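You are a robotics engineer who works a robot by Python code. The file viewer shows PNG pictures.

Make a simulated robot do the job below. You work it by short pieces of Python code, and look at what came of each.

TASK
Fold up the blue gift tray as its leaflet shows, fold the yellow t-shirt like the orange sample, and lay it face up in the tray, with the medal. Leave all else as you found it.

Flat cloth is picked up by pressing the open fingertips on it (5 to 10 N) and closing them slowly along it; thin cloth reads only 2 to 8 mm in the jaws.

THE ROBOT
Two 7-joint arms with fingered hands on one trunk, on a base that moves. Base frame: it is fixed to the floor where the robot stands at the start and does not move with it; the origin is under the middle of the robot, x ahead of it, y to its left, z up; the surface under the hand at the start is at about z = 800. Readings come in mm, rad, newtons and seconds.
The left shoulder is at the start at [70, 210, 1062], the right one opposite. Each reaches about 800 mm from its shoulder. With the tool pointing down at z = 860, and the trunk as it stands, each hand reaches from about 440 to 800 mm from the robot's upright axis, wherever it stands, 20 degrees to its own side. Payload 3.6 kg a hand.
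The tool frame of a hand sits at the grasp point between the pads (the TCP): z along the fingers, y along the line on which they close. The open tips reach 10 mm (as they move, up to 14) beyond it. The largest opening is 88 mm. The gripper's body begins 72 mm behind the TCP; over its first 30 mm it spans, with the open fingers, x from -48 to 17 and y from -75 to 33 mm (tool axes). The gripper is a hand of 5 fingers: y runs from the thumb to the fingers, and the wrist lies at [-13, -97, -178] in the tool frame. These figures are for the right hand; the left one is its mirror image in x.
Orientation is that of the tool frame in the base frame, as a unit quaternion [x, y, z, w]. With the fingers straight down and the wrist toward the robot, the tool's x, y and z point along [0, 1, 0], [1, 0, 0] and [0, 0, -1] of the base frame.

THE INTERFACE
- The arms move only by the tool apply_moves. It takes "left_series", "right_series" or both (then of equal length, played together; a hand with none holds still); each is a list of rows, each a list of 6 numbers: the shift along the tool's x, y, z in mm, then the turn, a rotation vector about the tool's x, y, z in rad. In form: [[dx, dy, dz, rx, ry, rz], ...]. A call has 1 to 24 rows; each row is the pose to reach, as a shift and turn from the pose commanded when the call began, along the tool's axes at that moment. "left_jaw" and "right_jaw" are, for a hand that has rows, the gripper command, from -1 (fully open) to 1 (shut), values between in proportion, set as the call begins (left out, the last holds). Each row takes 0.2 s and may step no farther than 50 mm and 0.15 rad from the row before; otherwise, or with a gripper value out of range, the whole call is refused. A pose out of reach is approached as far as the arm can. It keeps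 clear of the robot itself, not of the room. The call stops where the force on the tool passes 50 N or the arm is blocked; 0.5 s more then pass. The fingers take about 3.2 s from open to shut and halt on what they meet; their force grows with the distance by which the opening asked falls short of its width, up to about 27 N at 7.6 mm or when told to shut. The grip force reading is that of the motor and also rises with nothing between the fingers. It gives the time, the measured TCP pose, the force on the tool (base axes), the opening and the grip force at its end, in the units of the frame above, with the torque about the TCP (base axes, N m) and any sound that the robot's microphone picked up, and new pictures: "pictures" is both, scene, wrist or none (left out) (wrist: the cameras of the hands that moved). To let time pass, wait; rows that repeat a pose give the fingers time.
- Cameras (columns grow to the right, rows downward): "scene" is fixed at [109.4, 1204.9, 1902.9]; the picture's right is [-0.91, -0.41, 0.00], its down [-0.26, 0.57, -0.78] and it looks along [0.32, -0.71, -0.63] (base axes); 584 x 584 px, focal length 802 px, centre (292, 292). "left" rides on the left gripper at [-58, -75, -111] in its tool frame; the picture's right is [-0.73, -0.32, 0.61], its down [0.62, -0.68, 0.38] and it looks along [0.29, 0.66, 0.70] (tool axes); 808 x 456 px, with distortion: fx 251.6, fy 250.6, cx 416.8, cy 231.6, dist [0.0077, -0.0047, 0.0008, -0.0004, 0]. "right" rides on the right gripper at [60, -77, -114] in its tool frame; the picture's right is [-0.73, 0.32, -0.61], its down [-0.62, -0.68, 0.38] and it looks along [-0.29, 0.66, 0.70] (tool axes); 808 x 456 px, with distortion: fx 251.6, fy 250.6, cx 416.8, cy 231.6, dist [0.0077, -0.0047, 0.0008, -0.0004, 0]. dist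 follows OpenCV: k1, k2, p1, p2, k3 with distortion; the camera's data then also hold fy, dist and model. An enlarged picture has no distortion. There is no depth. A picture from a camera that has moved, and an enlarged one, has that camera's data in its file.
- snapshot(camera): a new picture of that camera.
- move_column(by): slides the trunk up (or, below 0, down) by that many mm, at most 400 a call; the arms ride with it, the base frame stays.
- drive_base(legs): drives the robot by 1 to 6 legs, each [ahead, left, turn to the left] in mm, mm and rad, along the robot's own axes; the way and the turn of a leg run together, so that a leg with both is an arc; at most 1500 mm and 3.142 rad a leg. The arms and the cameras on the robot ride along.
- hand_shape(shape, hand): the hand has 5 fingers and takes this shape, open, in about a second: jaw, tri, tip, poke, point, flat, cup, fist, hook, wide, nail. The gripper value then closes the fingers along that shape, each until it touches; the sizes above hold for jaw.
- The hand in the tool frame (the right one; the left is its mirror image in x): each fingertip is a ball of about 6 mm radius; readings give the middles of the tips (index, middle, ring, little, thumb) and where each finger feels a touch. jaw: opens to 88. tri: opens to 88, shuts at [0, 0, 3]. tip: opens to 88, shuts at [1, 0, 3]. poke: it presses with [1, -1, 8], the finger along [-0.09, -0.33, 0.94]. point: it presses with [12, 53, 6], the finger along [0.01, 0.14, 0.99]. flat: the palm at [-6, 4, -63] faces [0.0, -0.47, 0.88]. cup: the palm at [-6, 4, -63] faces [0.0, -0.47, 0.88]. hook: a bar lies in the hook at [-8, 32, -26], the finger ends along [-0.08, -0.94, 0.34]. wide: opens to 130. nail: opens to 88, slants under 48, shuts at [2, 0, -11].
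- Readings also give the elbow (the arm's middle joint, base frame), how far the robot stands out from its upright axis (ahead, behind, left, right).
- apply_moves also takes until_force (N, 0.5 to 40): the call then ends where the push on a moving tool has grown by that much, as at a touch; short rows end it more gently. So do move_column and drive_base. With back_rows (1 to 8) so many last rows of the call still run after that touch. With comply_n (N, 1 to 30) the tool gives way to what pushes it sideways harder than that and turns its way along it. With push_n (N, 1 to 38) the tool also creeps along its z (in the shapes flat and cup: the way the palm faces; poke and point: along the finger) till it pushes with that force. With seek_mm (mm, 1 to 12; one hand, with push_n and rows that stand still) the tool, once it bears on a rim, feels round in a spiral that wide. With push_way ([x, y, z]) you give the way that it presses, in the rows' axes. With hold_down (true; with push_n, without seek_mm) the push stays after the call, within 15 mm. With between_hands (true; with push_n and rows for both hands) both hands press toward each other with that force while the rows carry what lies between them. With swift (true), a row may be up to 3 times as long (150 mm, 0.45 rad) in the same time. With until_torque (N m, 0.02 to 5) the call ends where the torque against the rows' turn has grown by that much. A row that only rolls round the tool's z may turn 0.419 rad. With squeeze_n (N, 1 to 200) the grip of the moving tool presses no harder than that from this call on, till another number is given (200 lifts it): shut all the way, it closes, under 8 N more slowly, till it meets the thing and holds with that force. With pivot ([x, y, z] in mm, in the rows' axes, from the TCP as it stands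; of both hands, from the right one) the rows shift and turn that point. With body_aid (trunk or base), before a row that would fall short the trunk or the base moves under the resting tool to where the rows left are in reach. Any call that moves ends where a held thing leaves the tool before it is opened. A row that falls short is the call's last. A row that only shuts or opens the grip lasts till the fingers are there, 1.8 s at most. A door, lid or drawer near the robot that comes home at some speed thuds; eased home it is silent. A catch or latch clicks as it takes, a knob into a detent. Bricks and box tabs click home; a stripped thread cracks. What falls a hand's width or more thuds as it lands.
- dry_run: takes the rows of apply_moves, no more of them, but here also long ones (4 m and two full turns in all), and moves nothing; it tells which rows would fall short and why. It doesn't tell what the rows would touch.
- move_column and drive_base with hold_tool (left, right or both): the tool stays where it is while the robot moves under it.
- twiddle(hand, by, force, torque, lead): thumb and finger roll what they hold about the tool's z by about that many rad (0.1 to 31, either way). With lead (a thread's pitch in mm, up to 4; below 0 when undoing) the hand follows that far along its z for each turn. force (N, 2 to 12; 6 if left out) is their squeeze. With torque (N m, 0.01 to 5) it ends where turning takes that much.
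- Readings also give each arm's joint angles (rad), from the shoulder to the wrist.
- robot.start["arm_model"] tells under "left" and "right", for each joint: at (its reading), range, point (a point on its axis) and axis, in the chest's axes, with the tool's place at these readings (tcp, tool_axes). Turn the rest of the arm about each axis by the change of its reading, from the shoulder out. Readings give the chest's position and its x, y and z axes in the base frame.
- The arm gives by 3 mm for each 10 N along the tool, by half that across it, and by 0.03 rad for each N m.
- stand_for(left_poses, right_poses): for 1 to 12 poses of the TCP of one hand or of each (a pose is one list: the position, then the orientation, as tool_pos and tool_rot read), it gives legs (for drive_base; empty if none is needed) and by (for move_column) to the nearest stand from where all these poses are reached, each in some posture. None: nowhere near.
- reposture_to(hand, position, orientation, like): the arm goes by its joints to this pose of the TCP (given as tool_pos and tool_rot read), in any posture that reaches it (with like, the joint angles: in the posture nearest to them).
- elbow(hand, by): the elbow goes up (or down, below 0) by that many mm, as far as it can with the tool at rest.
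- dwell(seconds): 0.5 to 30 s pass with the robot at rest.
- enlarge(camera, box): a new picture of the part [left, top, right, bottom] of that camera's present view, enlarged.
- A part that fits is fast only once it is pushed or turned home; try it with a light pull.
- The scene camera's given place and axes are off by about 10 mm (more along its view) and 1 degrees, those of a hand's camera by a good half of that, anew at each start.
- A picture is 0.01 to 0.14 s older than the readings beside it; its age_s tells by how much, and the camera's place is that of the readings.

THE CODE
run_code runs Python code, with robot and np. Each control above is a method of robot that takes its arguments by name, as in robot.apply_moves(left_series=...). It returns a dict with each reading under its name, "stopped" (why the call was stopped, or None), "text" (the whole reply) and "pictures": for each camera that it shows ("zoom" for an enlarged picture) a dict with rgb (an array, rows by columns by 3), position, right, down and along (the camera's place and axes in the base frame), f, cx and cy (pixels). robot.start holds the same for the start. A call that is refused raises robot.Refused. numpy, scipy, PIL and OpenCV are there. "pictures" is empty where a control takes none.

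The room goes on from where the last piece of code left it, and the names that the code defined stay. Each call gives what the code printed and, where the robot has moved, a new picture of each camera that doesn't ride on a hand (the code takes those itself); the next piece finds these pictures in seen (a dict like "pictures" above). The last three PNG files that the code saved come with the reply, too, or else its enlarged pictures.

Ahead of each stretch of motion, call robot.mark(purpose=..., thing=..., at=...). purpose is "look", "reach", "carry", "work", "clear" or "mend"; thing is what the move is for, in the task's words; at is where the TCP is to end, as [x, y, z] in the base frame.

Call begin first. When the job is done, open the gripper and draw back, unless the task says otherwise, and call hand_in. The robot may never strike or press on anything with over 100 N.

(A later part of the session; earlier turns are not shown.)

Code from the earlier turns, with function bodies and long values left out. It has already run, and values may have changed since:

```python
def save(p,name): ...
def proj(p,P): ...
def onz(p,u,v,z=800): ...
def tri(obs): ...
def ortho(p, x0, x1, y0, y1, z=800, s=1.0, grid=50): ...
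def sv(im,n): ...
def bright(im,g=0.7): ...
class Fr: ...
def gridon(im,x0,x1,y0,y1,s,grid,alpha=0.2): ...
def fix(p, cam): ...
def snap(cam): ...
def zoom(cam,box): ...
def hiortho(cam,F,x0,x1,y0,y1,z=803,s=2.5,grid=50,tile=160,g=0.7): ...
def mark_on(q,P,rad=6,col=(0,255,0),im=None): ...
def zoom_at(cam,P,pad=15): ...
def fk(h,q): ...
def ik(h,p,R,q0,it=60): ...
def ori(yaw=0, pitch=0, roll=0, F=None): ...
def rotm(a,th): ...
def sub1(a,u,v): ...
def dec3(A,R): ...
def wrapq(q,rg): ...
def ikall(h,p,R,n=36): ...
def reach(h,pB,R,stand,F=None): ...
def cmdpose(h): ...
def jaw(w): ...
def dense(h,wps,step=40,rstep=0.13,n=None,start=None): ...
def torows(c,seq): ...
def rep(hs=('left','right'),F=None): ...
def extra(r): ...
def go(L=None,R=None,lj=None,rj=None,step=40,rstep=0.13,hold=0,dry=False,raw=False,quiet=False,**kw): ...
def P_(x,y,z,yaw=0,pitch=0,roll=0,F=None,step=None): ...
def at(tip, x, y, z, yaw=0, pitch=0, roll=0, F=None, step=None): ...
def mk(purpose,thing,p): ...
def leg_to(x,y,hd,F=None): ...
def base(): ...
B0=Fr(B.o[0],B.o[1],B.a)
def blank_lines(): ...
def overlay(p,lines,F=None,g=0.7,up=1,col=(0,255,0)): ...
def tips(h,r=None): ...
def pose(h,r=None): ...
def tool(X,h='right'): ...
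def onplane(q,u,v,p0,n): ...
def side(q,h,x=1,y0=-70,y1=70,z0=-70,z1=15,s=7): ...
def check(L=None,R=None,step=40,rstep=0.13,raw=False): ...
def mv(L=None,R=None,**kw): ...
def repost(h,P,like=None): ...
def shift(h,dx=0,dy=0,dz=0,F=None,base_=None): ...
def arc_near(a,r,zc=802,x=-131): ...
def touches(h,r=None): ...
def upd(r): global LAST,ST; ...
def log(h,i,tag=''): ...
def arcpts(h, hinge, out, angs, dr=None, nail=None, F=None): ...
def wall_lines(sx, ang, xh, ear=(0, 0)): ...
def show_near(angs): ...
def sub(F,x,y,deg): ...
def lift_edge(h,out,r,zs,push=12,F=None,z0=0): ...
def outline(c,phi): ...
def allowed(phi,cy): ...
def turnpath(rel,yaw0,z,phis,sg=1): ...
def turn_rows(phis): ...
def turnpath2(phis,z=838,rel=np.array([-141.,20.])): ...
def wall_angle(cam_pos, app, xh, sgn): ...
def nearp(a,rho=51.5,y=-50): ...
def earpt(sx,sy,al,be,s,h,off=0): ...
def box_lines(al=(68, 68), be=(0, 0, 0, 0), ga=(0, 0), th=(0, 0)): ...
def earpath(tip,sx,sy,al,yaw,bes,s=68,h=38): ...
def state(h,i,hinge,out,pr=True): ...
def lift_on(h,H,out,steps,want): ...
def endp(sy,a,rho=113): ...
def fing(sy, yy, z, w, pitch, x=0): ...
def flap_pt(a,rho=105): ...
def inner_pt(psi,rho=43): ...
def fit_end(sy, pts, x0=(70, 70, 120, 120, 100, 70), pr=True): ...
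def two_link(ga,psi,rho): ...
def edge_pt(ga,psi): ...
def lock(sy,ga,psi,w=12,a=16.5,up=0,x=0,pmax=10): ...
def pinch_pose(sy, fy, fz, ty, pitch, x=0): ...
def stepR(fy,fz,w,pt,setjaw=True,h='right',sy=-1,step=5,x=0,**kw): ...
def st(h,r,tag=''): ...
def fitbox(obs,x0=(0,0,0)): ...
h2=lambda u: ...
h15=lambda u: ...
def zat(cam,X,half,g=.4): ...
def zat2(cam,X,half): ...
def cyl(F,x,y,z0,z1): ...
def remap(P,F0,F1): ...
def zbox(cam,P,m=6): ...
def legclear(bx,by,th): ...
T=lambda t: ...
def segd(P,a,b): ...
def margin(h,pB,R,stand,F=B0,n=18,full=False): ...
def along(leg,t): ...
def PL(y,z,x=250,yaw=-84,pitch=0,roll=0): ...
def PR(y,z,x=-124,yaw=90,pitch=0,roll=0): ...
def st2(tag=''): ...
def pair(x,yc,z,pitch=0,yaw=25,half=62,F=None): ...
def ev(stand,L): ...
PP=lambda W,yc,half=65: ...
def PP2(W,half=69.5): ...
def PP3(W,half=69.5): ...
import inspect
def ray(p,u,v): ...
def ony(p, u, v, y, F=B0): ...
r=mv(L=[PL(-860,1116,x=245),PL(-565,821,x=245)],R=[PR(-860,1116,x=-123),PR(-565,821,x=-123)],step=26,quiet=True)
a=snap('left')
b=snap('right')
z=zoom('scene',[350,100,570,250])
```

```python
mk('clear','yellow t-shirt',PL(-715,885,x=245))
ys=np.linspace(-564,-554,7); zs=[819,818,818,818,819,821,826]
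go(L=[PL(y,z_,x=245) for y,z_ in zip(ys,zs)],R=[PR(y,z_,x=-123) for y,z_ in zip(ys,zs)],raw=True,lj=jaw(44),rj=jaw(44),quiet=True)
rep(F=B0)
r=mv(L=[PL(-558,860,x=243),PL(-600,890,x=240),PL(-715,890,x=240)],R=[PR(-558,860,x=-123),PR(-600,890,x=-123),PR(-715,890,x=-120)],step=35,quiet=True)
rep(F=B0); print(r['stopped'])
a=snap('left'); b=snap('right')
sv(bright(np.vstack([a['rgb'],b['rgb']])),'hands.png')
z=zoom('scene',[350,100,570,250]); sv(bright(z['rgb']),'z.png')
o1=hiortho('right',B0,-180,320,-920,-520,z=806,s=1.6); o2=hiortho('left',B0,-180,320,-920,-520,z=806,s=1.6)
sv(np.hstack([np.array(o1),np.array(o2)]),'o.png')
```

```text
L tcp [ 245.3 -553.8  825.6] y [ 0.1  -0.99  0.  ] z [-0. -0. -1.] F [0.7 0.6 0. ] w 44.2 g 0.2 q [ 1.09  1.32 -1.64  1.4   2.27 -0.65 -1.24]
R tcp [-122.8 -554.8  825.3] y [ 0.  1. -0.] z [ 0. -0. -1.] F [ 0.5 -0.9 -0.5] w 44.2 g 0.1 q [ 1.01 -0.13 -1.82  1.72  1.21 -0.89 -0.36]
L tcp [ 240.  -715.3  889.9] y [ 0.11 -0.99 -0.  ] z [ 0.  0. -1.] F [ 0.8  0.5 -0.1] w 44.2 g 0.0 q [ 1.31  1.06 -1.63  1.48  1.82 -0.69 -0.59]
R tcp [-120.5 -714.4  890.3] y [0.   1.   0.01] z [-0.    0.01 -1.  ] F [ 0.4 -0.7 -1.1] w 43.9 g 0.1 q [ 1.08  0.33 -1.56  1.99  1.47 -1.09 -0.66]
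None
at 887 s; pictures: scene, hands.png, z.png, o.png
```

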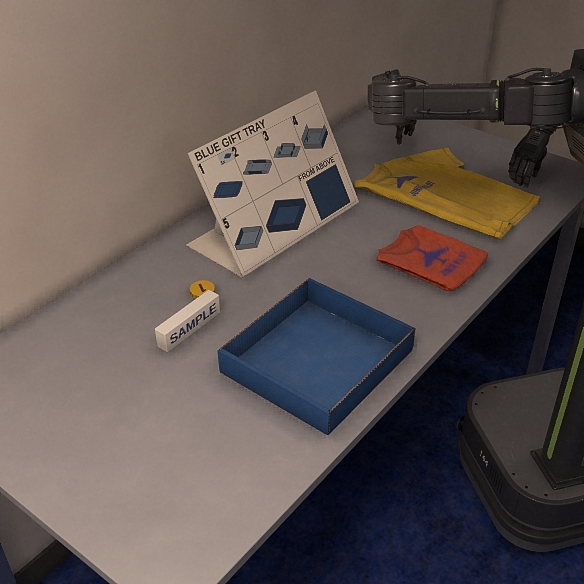

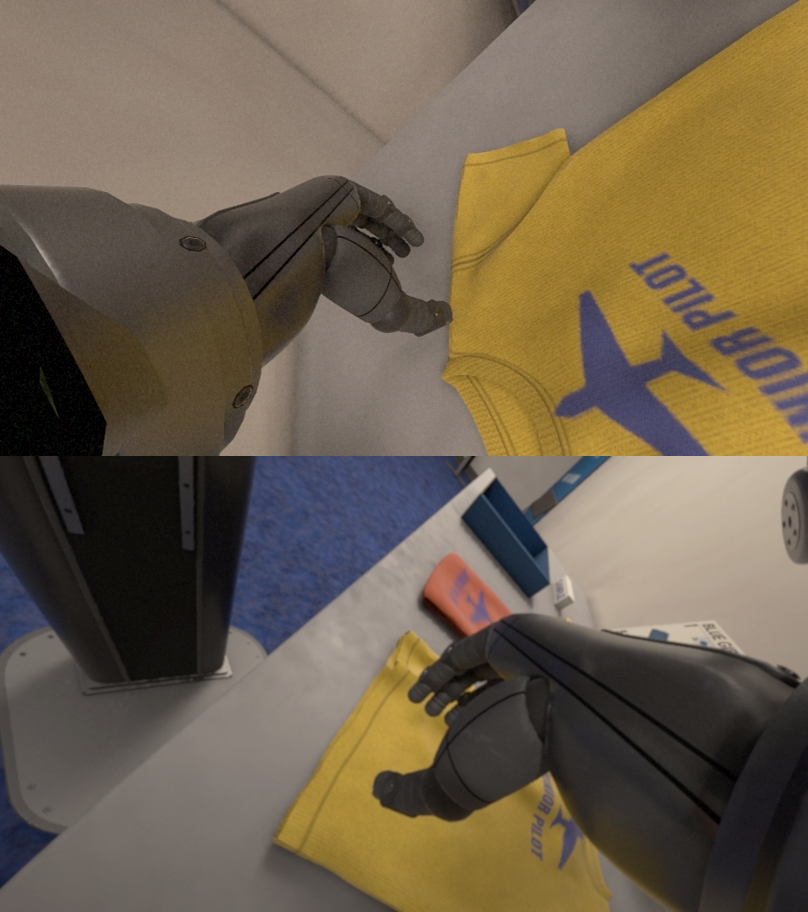

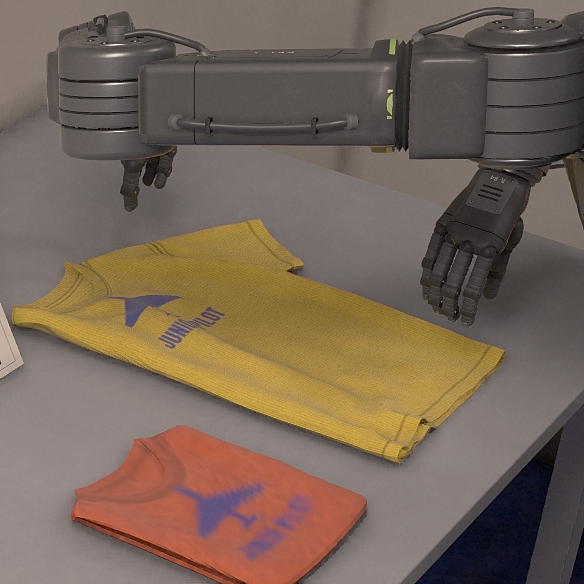

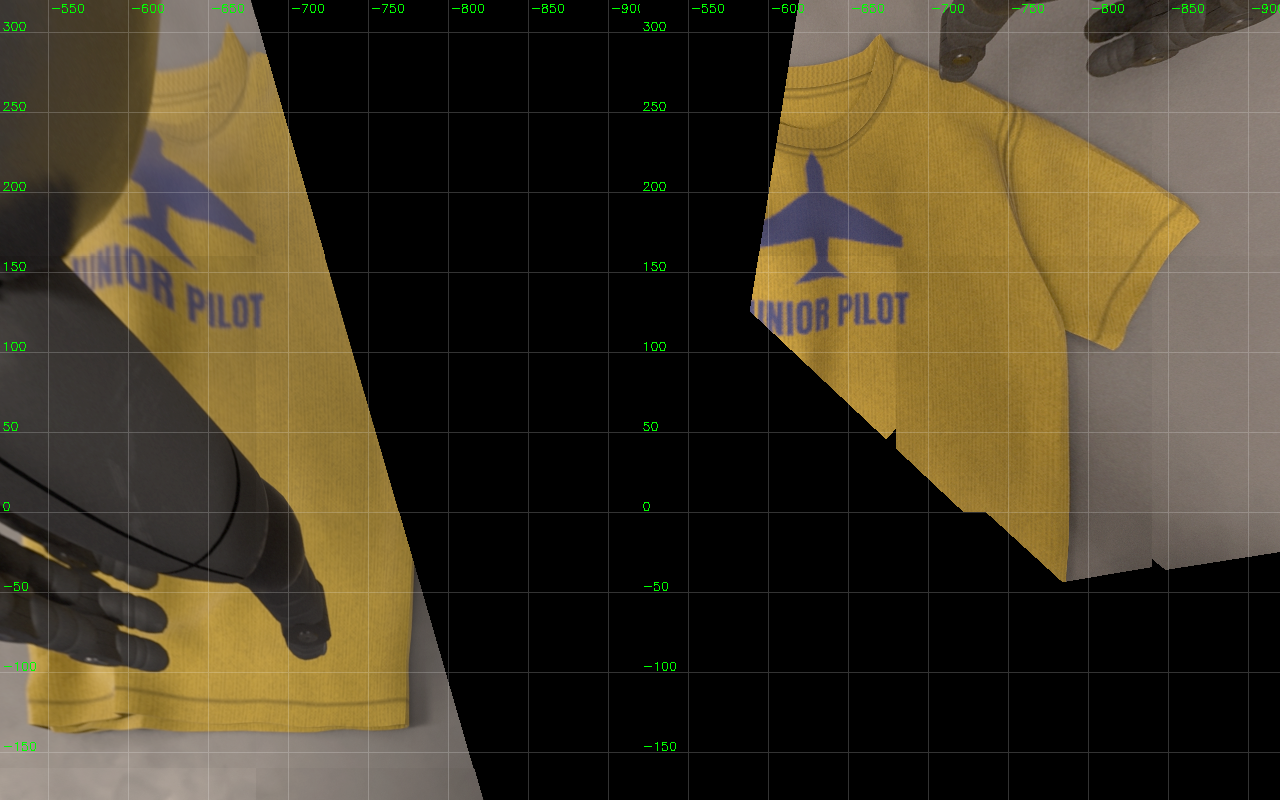

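```python
z1=zbox('right',[B0.w([-150,-520,806]),B0.w([-150,-660,806]),B0.w([-90,-520,806]),B0.w([-90,-660,806])]); sv(bright(z1['rgb']),'z1.png')
z2=zoom('scene',[475,195,545,245]); sv(bright(z2['rgb']),'z2.png')
o=hiortho('scene',B0,-180,320,-900,-280,z=808,s=1.6); sv(o,'o.png')
```

```text
at 887 s; pictures: z1.png, z2.png, o.png
```

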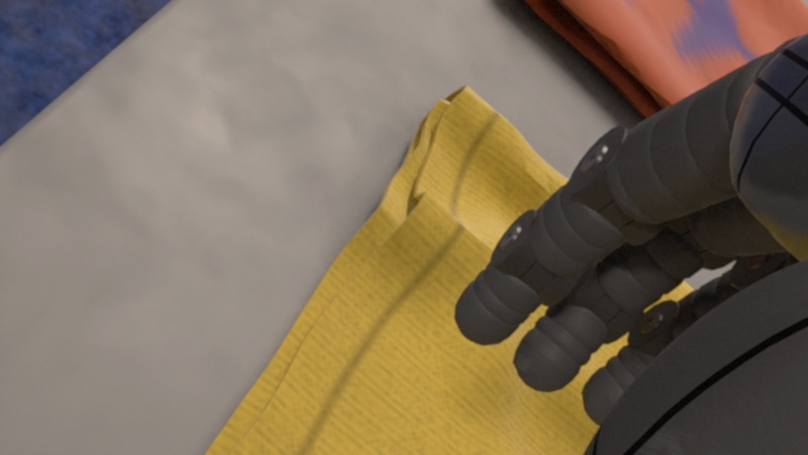

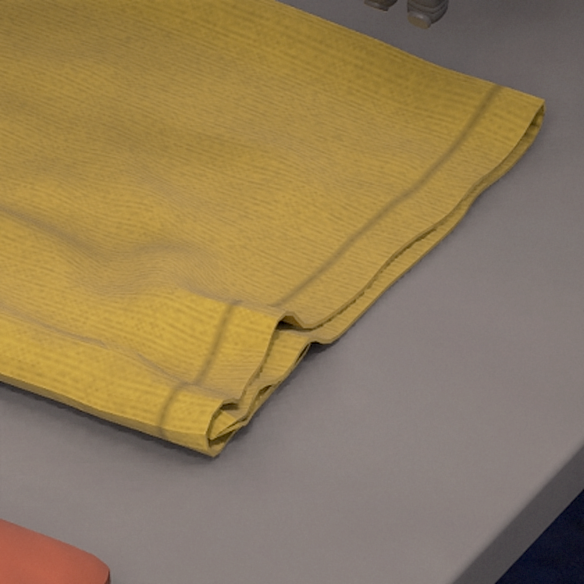

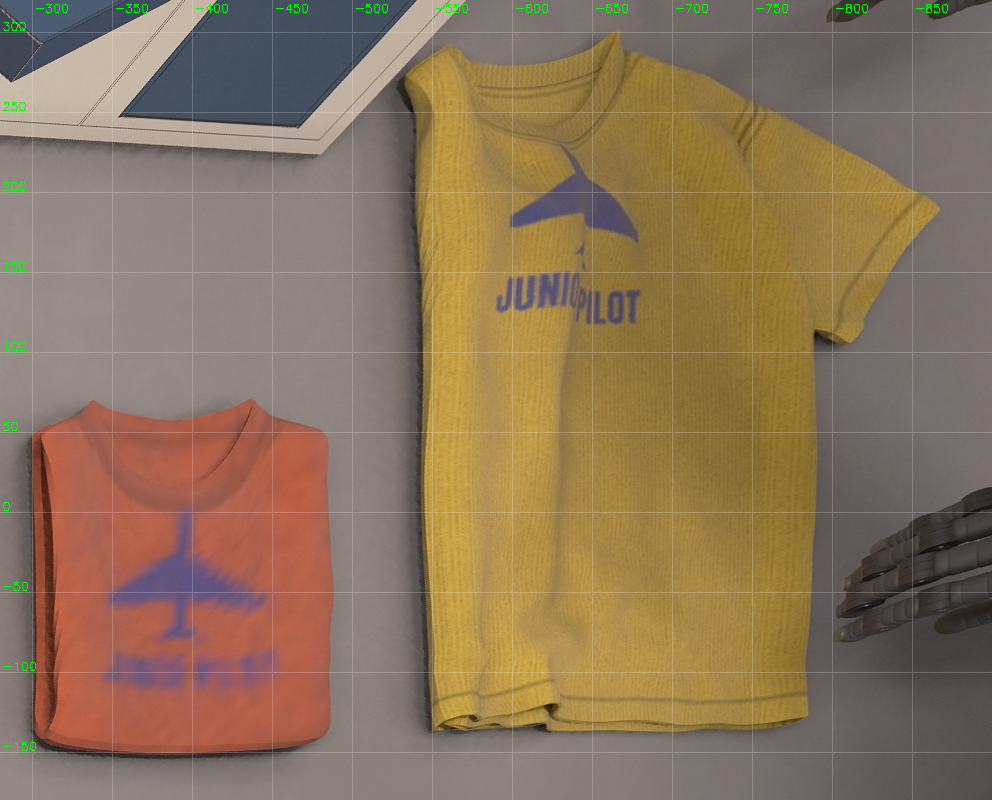

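```python
mk('reach','yellow t-shirt',PL(-712,812,x=246))
r=mv(L=[PL(-712,815,x=246)],R=[PR(-714,815,x=-118)],step=30,quiet=True)
go(L=[pose('left')]*5,R=[pose('right')]*5,raw=True,push_n=7,quiet=True)
rep(F=B0)
a=snap('left'); b=snap('right')
sv(bright(np.vstack([a['rgb'],b['rgb']])),'hands.png')
```

```text
L tcp [ 246.7 -712.1  810.6] y [ 0.1  -0.99  0.01] z [ 0.   -0.01 -1.  ] F [1.1 1.1 8.6] w 44.2 g 0.2 q [ 1.13  0.95 -1.6   1.26  1.96 -0.58 -0.85]
R tcp [-117.8 -714.1  811.4] y [0. 1. 0.] z [ 0.  0. -1.] F [ 0.1 -1.1  7.4] w 44.2 g 0.0 q [ 0.96  0.31 -1.64  1.82  1.39 -0.99 -0.81]
at 889 s; pictures: scene, hands.png
```

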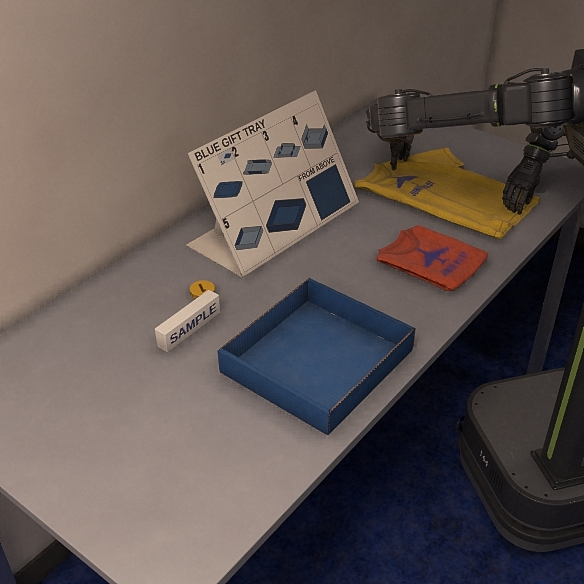

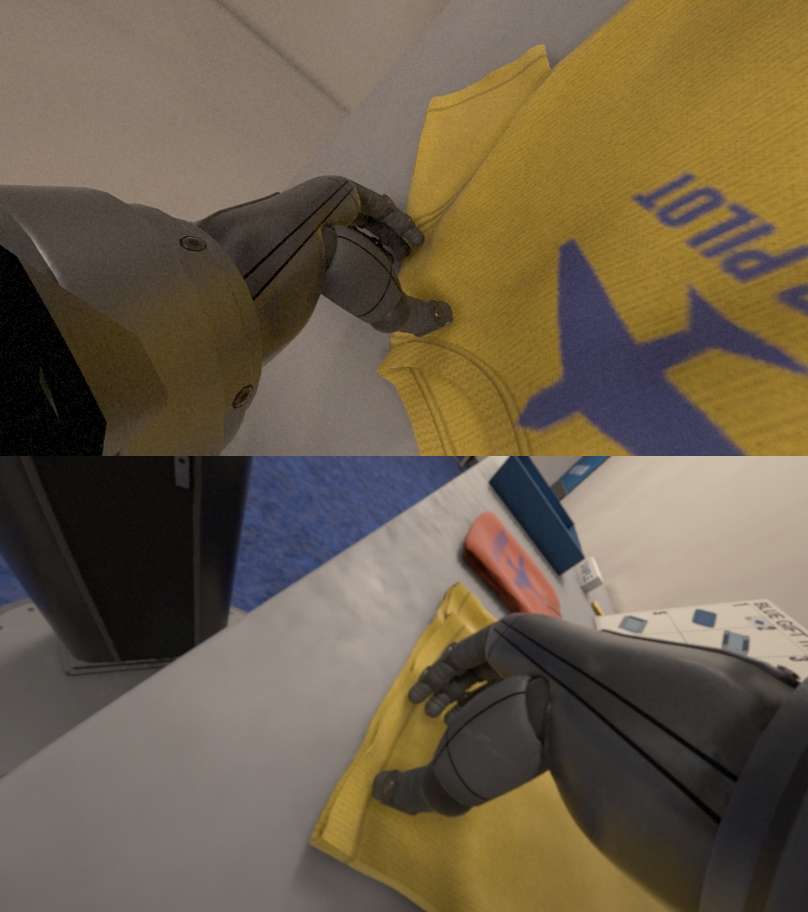

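```python
n=10
dys=[min(21,21*(i+1)/8) for i in range(n)]
pl=pose('left'); pr=pose('right')
Ls=[(pl[0]+B0.R.T@np.array([0,d,0]) if False else np.array(B0.w(np.array(B0.l(pl[0]))+[0,d,0])),pl[1]) for d in dys]
Rs=[(np.array(B0.w(np.array(B0.l(pr[0]))+[0,d,0])),pr[1]) for d in dys]
go(L=Ls,R=Rs,raw=True,push_n=7,lj=1,rj=1,quiet=True)
rep(F=B0)
mk('work','yellow t-shirt',PL(-562,960,x=246))
r=mv(L=[PL(-680,840,x=246),PL(-630,915,x=246),PL(-562,960,x=246)],R=[PR(-682,840,x=-119),PR(-632,915,x=-120),PR(-564,960,x=-120)],step=24,quiet=True)
rep(F=B0); print(r['stopped'])
a=snap('left'); b=snap('right')
sv(bright(np.vstack([a['rgb'],b['rgb']])),'hands.png')
z=zoom('scene',[340,60,570,260]); sv(bright(z['rgb']),'z.png')
```

```text
L tcp [ 247.1 -691.   812.2] y [ 0.1  -0.99  0.01] z [ 0.01 -0.01 -1.  ] F [1.  0.8 7.9] w 0.0 g 27.3 q [ 1.11  1.   -1.58  1.29  1.98 -0.59 -0.88]
R tcp [-117.6 -693.   811.7] y [ 0.  1. -0.] z [ 0. -0. -1.] F [ 0.9 -2.   7. ] w 0.0 g 26.9 q [ 0.95  0.26 -1.65  1.82  1.35 -0.99 -0.75]
L tcp [ 245.9 -563.   959.1] y [ 0.11 -0.99 -0.01] z [-0.01  0.01 -1.  ] F [ 0.8  0.  -0.7] w 0.0 g 27.5 q [ 1.28  1.47 -1.46  1.61  2.02 -0.93 -0.87]
R tcp [-119.3 -565.4  959.1] y [ 0.  1. -0.] z [-0. -0. -1.] F [ 0.8 -1.  -0.7] w 0.0 g 27.3 q [ 1.19 -0.13 -1.56  1.92  1.36 -1.13 -0.22]
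None
at 897 s; pictures: scene, hands.png, z.png
```

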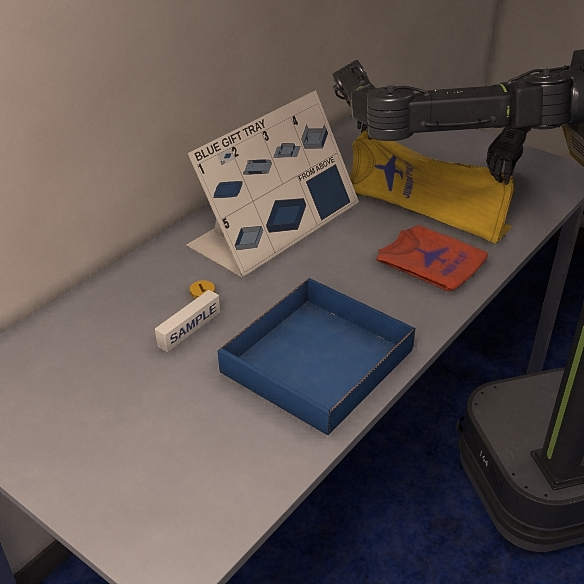

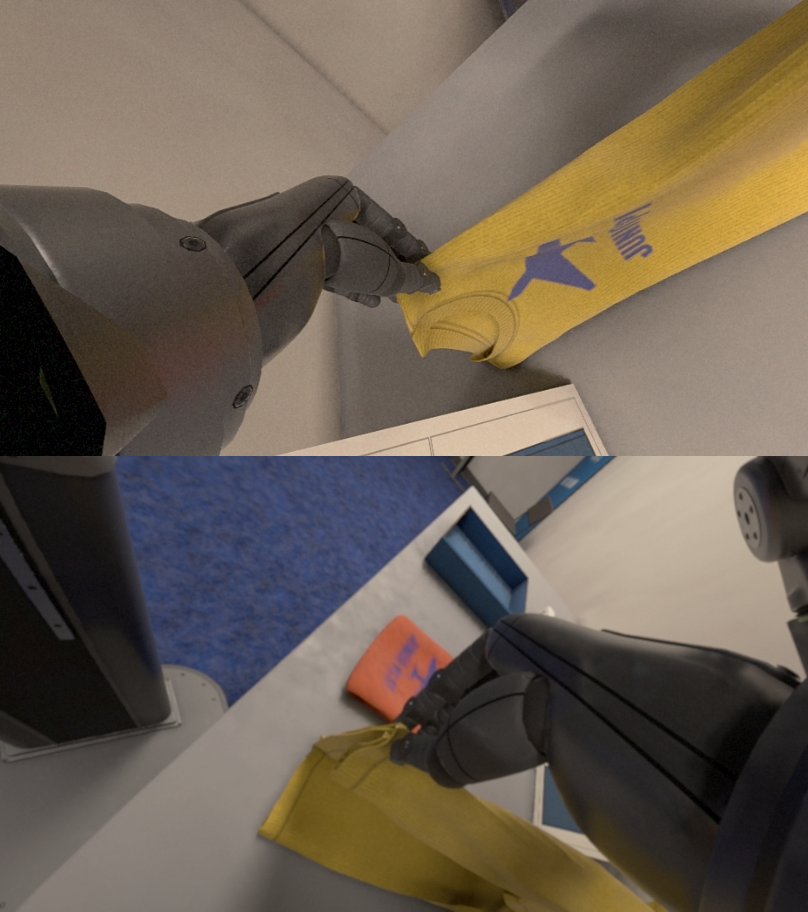

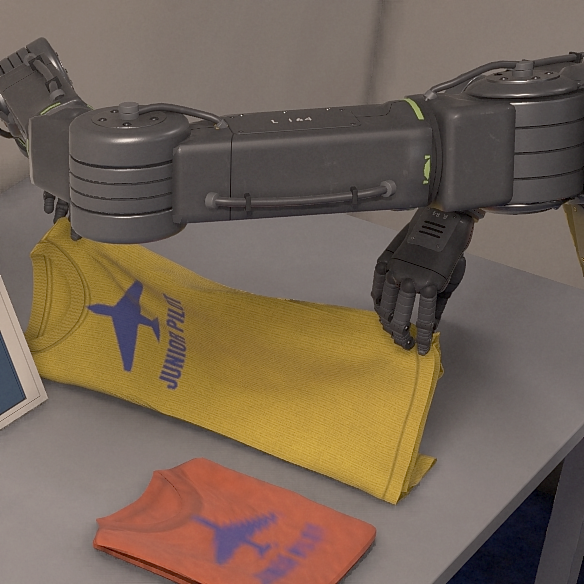

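```python
z1=zoom('right',[240,236,640,456]); sv(bright(z1['rgb']),'z1.png')
for nm,(u,v) in dict(flapcorner=(260,834-456),leftfold=(316,741-456)).items():
    print(nm,np.round(B0.l(onz(b,u,v,804))))
```

```text
flapcorner [-130. -623.  804.]
leftfold [-137. -538.  804.]
at 900 s; pictures: z1.png
```

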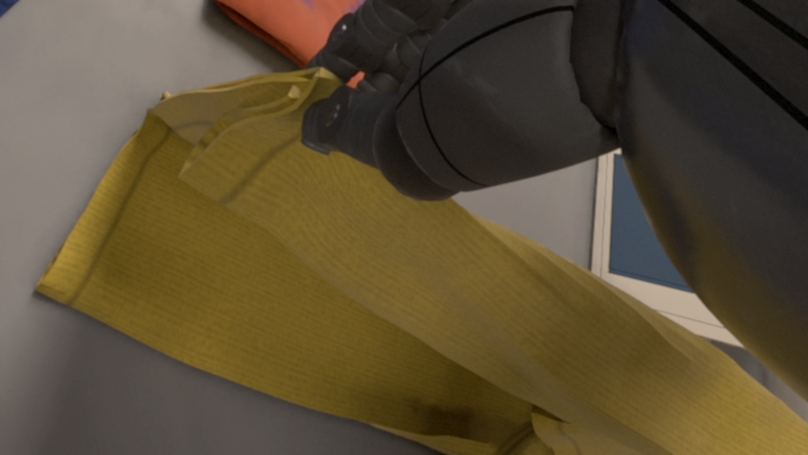

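```python
mk('work','yellow t-shirt',PL(-701,822,x=246))
r=mv(L=[PL(-600,934,x=246),PL(-700,823,x=246)],R=[PR(-602,934,x=-120),PR(-702,822,x=-120)],step=20,quiet=True)
rep(F=B0); print(r['stopped'])
a=snap('left'); b=snap('right')
sv(bright(np.vstack([a['rgb'],b['rgb']])),'hands.png')
z=zoom('scene',[350,100,570,250]); sv(bright(z['rgb']),'z.png')
o=hiortho('scene',B0,-180,320,-900,-280,z=812,s=1.6); sv(o,'o.png')
```

```text
L tcp [ 245.6 -699.4  823. ] y [ 0.1  -0.99  0.  ] z [-0. -0. -1.] F [ 0.9  0.  -0.1] w 0.0 g 26.8 q [ 1.12  1.01 -1.56  1.32  1.92 -0.62 -0.81]
R tcp [-120.2 -701.   821.4] y [0. 1. 0.] z [ 0.01  0.   -1.  ] F [ 0.7 -0.4  0.2] w 0.0 g 27.0 q [ 1.01  0.29 -1.69  1.86  1.39 -0.95 -0.74]
None
at 905 s; pictures: scene, hands.png, z.png, o.png
```

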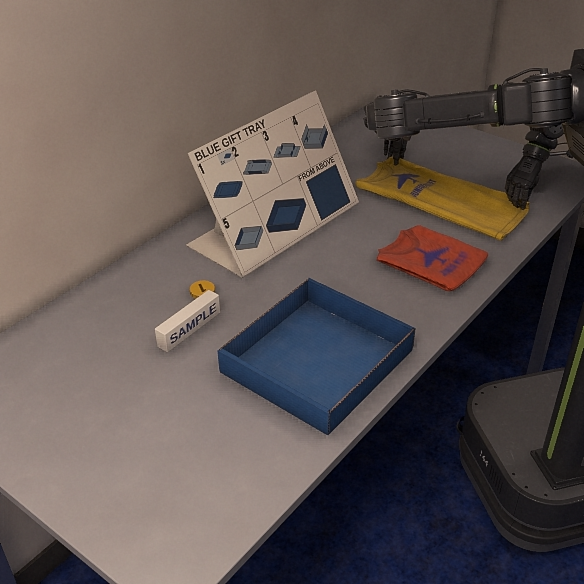

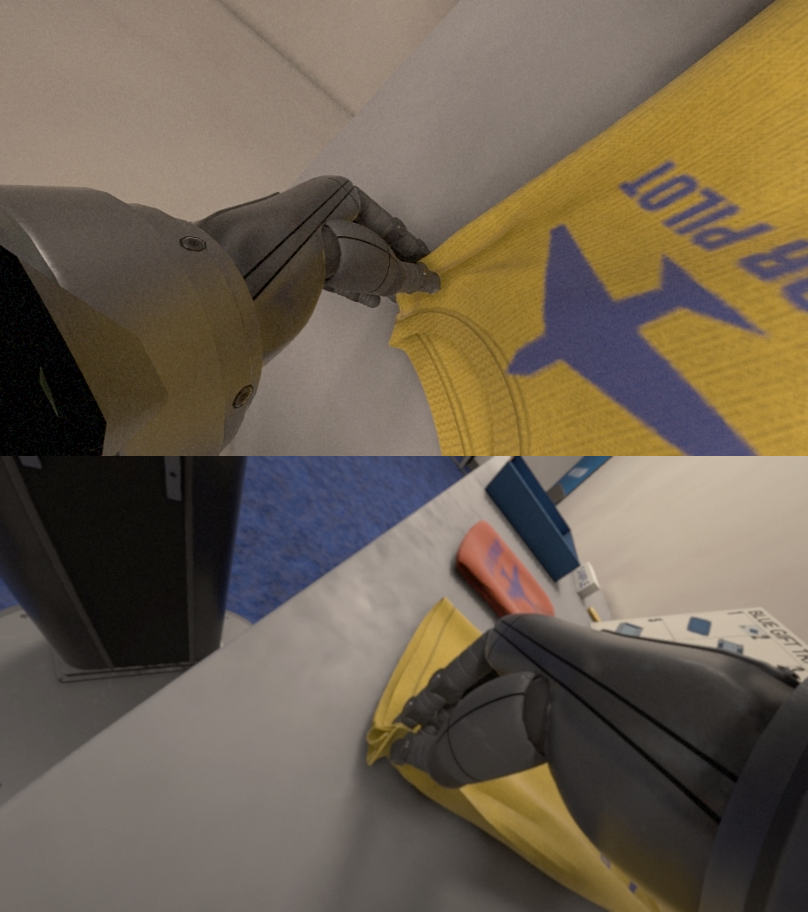

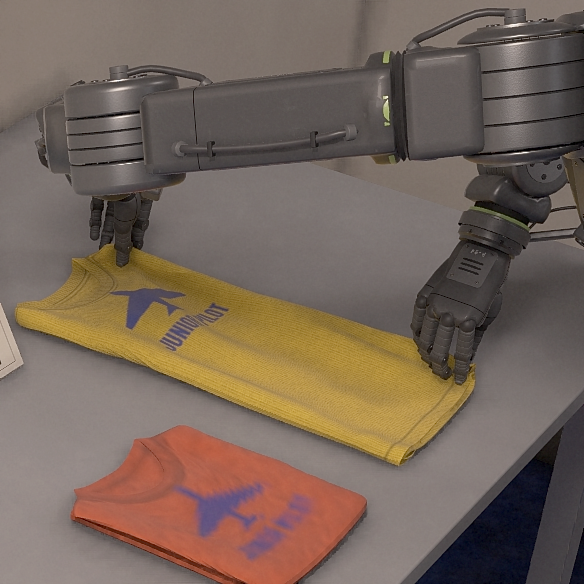

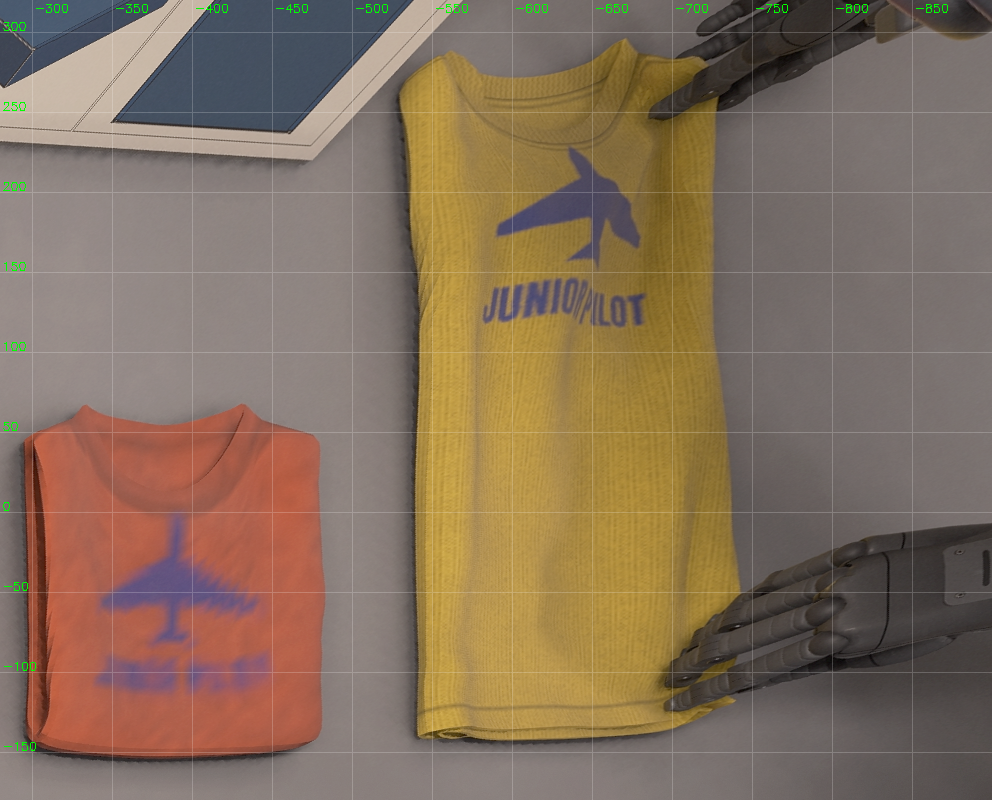

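```python
mk('clear','yellow t-shirt',PL(-708,870,x=240))
ys=np.linspace(-700,-709,7); zs=[821,820,820,820,821,823,828]
go(L=[PL(y,z_,x=246) for y,z_ in zip(ys,zs)]+[PL(-709,850,x=244),PL(-706,875,x=238)],R=[PR(y-1,z_,x=-120) for y,z_ in zip(ys,zs)]+[PR(-710,850,x=-118),PR(-708,875,x=-112)],raw=True,lj=jaw(44),rj=jaw(44),quiet=True)
rep(F=B0)
a=snap('left'); b=snap('right')
z=zoom('scene',[350,100,570,250]); sv(bright(z['rgb']),'z.png')
o1=hiortho('right',B0,-180,320,-800,-480,z=812,s=1.6); o2=hiortho('left',B0,-180,320,-800,-480,z=812,s=1.6)
o3=hiortho('scene',B0,-180,320,-800,-480,z=812,s=1.6)
sv(np.hstack([np.array(o1),np.array(o2),np.array(o3)]),'o.png')
def mg(PP,stand):
    return [np.round(margin(h,np.array(B0.l(p[0])),p[1],stand)[0],2) for h,p in zip(('left','right'),PP)]
Lp,Rp=pair(68,-627,880,0,25,64); print(B0.l(Lp[0]),B0.l(Rp[0]),Lp[1].as_matrix().round(2),Rp[1].as_matrix().round(2))
print('now',mg((Lp,Rp),[-389,-616,-37,1207]))
for bx in (-440,-490,-540,-590):
    print(bx,[mg(pair(68,-627,z_,0,25,64),[bx,-627,0,1207]) for z_ in (812,880,1100)])
for bx in (-560,-600,-635):
    print('tray',bx,[mg(pair(x_,50,z_,0,25,64),[bx,50,0,1207]) for x_,z_ in ((58,1100),(58,1020),(-40,925),(-140,830))])
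```

```text
L tcp [ 238.2 -706.7  875. ] y [ 0.1  -0.99 -0.  ] z [ 0.  0. -1.] F [ 1.   0.3 -0.4] w 44.5 g 0.2 q [ 1.27  1.07 -1.64  1.47  1.84 -0.66 -0.64]
R tcp [-111.8 -708.2  875.1] y [0. 1. 0.] z [-0.01  0.   -1.  ] F [ 1.  -0.4 -0.4] w 44.2 g 0.1 q [ 1.1   0.3  -1.61  1.93  1.48 -1.04 -0.68]
[  68. -563.  880.] [  68. -691.  880.] [[ 0.64  0.77  0.  ]
 [ 0.77 -0.64  0.  ]
 [ 0.    0.   -1.  ]] [[-0.18  0.98  0.  ]
 [ 0.98  0.18  0.  ]
 [ 0.    0.   -1.  ]]
now [np.float64(0.02), np.float64(0.35)]
-440 [[np.float64(0.62), np.float64(0.6)], [np.float64(0.56), np.float64(0.56)], [np.float64(0.45), np.float64(0.36)]]
-490 [[np.float64(0.7), np.float64(0.67)], [np.float64(0.64), np.float64(0.64)], [np.float64(0.49), np.float64(0.41)]]
-540 [[np.float64(0.75), np.float64(0.73)], [np.float64(0.7), np.float64(0.71)], [np.float64(0.52), np.float64(0.45)]]
-590 [[np.float64(0.61), np.float64(0.61)], [np.float64(0.75), np.float64(0.75)], [np.float64(0.53), np.float64(0.47)]]
tray -560 [[np.float64(0.52), np.float64(0.46)], [np.float64(0.6), np.float64(0.55)], [np.float64(0.55), np.float64(0.54)], [np.float64(0.41), np.float64(0.42)]]
tray -600 [[np.float64(0.53), np.float64(0.47)], [np.float64(0.62), np.float64(0.58)], [np.float64(0.61), np.float64(0.6)], [np.float64(0.5), np.float64(0.52)]]
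tray -635 [[np.float64(0.52), np.float64(0.47)], [np.float64(0.62), np.float64(0.59)], [np.float64(0.66), np.float64(0.64)], [np.float64(0.58), np.float64(0.58)]]
at 907 s; pictures: scene, z.png, o.png
```

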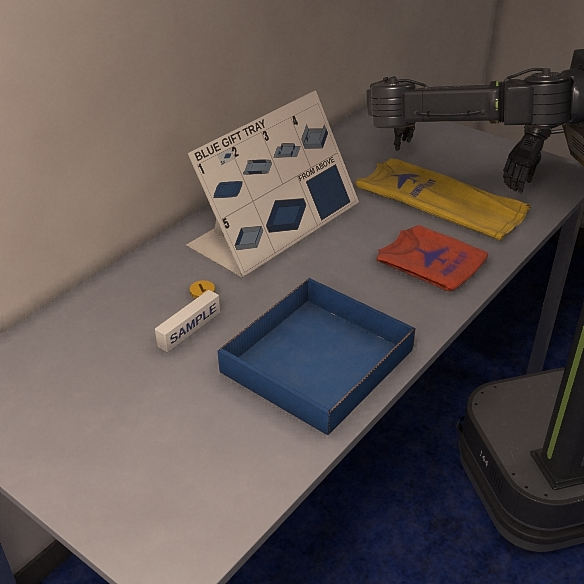

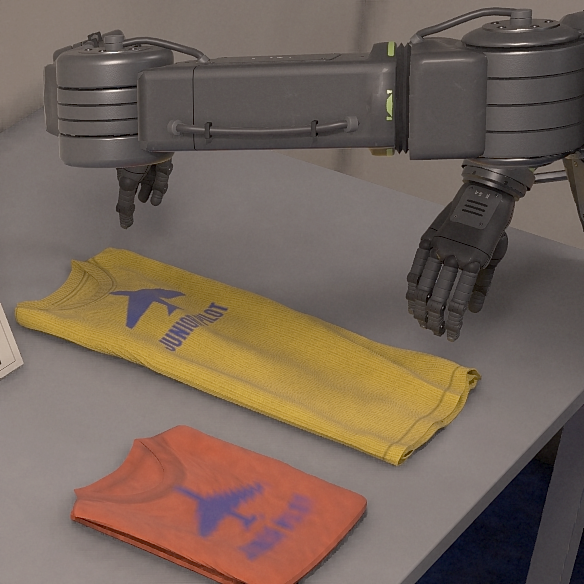

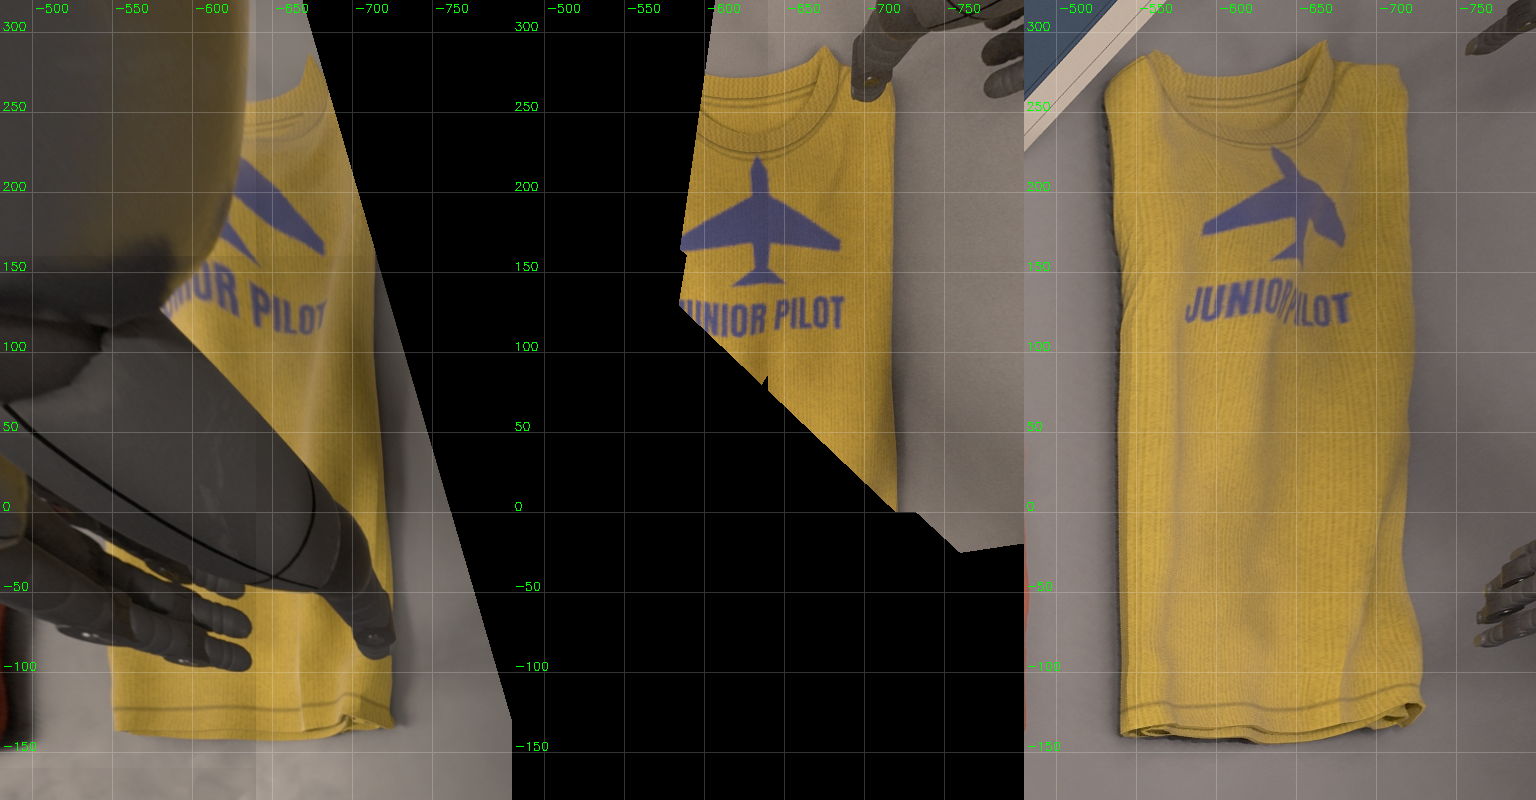

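```python
cur=(pose('left'),pose('right'))
for st in ([-389,-616,-37,1207],[-420,-622,-20,1207],[-450,-629,0,1207],[-490,-629,0,1207]):
    print(st,mg(cur,st),mg((PL(-600,885,x=140,yaw=-55),PR(-700,885,x=10,yaw=55)),st),round(legclear(*st[:3])))
print(leg_to(-480,-629,0,B0))
```

```text
[-389, -616, -37, 1207] [np.float64(0.74), np.float64(0.61)] [np.float64(0.37), np.float64(0.5)] 92
[-420, -622, -20, 1207] [np.float64(0.52), np.float64(0.49)] [np.float64(0.68), np.float64(0.65)] 66
[-450, -629, 0, 1207] [np.int64(-1), np.float64(0.32)] [np.float64(0.72), np.float64(0.55)] 75
[-490, -629, 0, 1207] [np.int64(-1), np.float64(0.47)] [np.float64(0.71), np.float64(0.62)] 96
[-83.75966048832078, -41.78517705825761, 0.6446443782598763]
at 907 s; pictures: none, as the robot has not moved
```

```python
mk('reach','yellow t-shirt',pair(67,-629,812,0,25,62)[0])
r=mv(L=[PL(-600,885,x=140,yaw=-55)],R=[PR(-700,885,x=10,yaw=55)],step=35,quiet=True)
r=robot.drive_base(legs=[leg_to(-485,-629,0,B0)],hold_tool='both'); upd(r)
print(r['stopped'],B0.l(np.array(r['robot x, y, heading'][:2]+[0])),np.degrees(r['robot x, y, heading'][2]-B0.a),r['chest position'])
rep(F=B0)
Lp,Rp=pair(67,-629,850,0,25,62)
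r=mv(L=[Lp],R=[Rp],step=30,quiet=True)
rep(F=B0)
a=snap('left'); b=snap('right')
sv(bright(np.vstack([a['rgb'],b['rgb']])),'hands.png')
o1=hiortho('right',B0,-180,320,-800,-480,z=812,s=1.6); o2=hiortho('left',B0,-180,320,-800,-480,z=812,s=1.6)
sv(np.hstack([np.array(o1),np.array(o2)]),'o.png')
```

```text
None [-484.71014388 -626.23550184    0.        ] 0.9371080970215049 [-61.1, -411.3, 1205.1]
L tcp [ 138.  -590.8  885.1] y [ 0.59 -0.81  0.  ] z [-0. -0. -1.] F [ 0.4  0.3 -1. ] w 44.5 g 0.0 q [ 1.34  0.38 -1.64  1.16  1.58 -0.7  -0.23]
R tcp [  10.  -693.   884.9] y [0.56 0.83 0.  ] z [ 0.  0. -1.] F [ 0.5  0.1 -0.6] w 44.2 g 0.0 q [ 1.07  0.77 -1.4   1.87  1.08 -0.86  0.16]
L tcp [  66.4 -565.1  850.4] y [ 0.91 -0.42  0.  ] z [ 0.  0. -1.] F [0.7 0.8 0.2] w 44.5 g 0.1 q [ 1.27  0.57 -1.73  1.67  0.72 -0.84  0.99]
R tcp [  66.2 -690.   850.4] y [ 0.91  0.42 -0.  ] z [-0.  0. -1.] F [ 0.5 -0.1  0.2] w 44.2 g 0.1 q [ 0.96  0.6  -1.32  1.7   0.64 -1.02  0.76]
at 917 s; pictures: scene, hands.png, o.png
```

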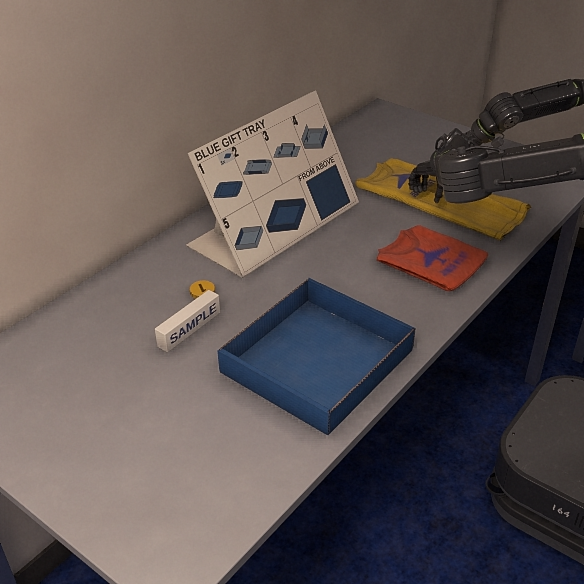

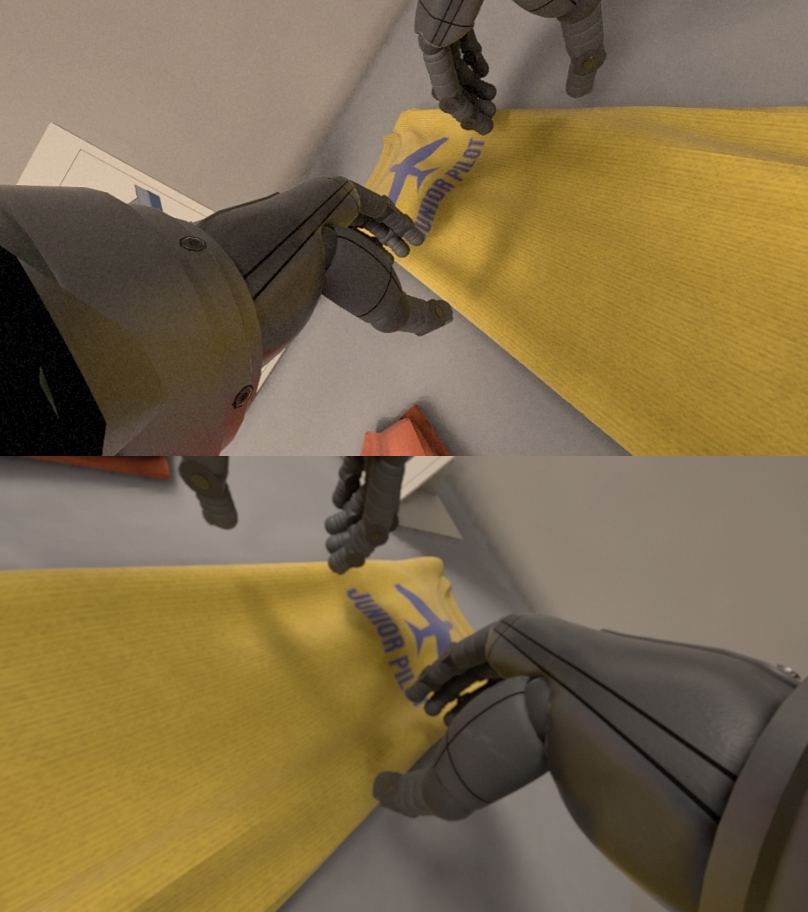

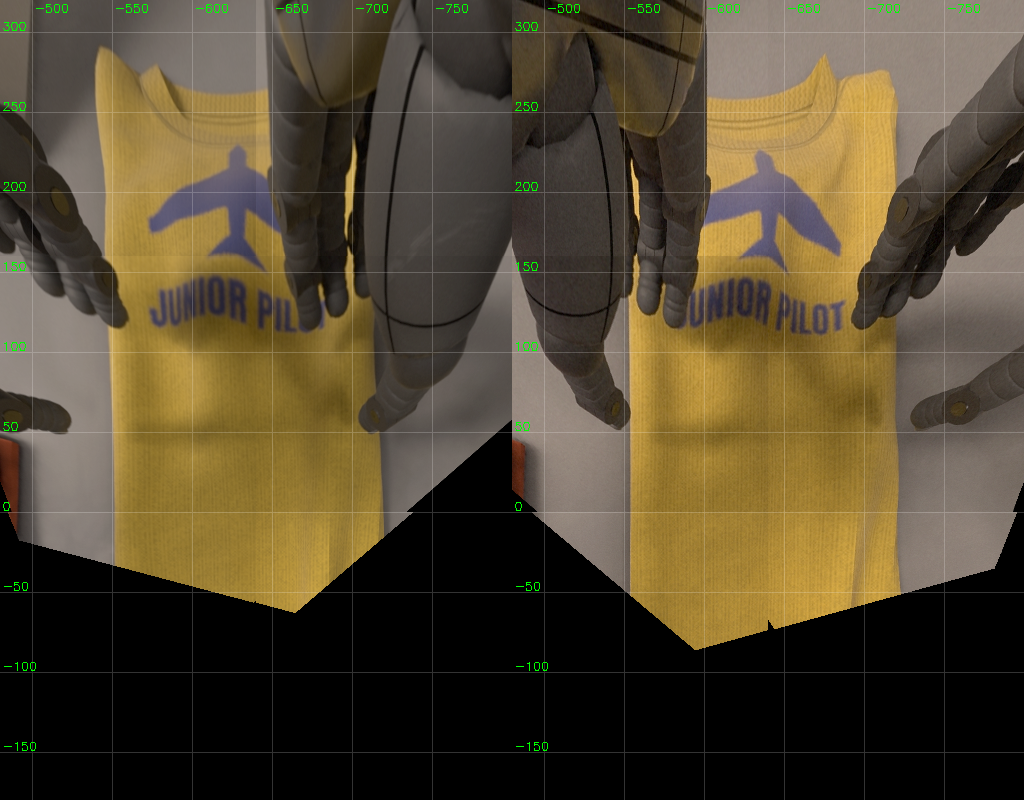

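```python
Lp,Rp=pair(66,-635,817,0,25,60)
print(check(L=[Lp],R=[Rp],step=15))
r=mv(L=[Lp],R=[Rp],step=15,quiet=True)
go(L=[pose('left')]*6,R=[pose('right')]*6,raw=True,push_n=7,quiet=True)
rep(F=B0)
a=snap('left'); b=snap('right')
sv(bright(np.vstack([a['rgb'],b['rgb']])),'hands.png')
```

```text
(True, 'every row is in reach')
L tcp [  66.  -575.8  813.1] y [ 0.91 -0.42  0.01] z [ 0.01 -0.   -1.  ] F [1.  1.4 6.4] w 44.2 g 0.1 q [ 1.19  0.51 -1.73  1.57  0.64 -0.8   1.01]
R tcp [  66.5 -694.4  812.2] y [0.91 0.42 0.01] z [ 0.01  0.   -1.  ] F [-0.3 -0.6  6.8] w 43.9 g 0.0 q [ 0.9   0.58 -1.33  1.61  0.58 -0.92  0.75]
at 921 s; pictures: scene, hands.png
```

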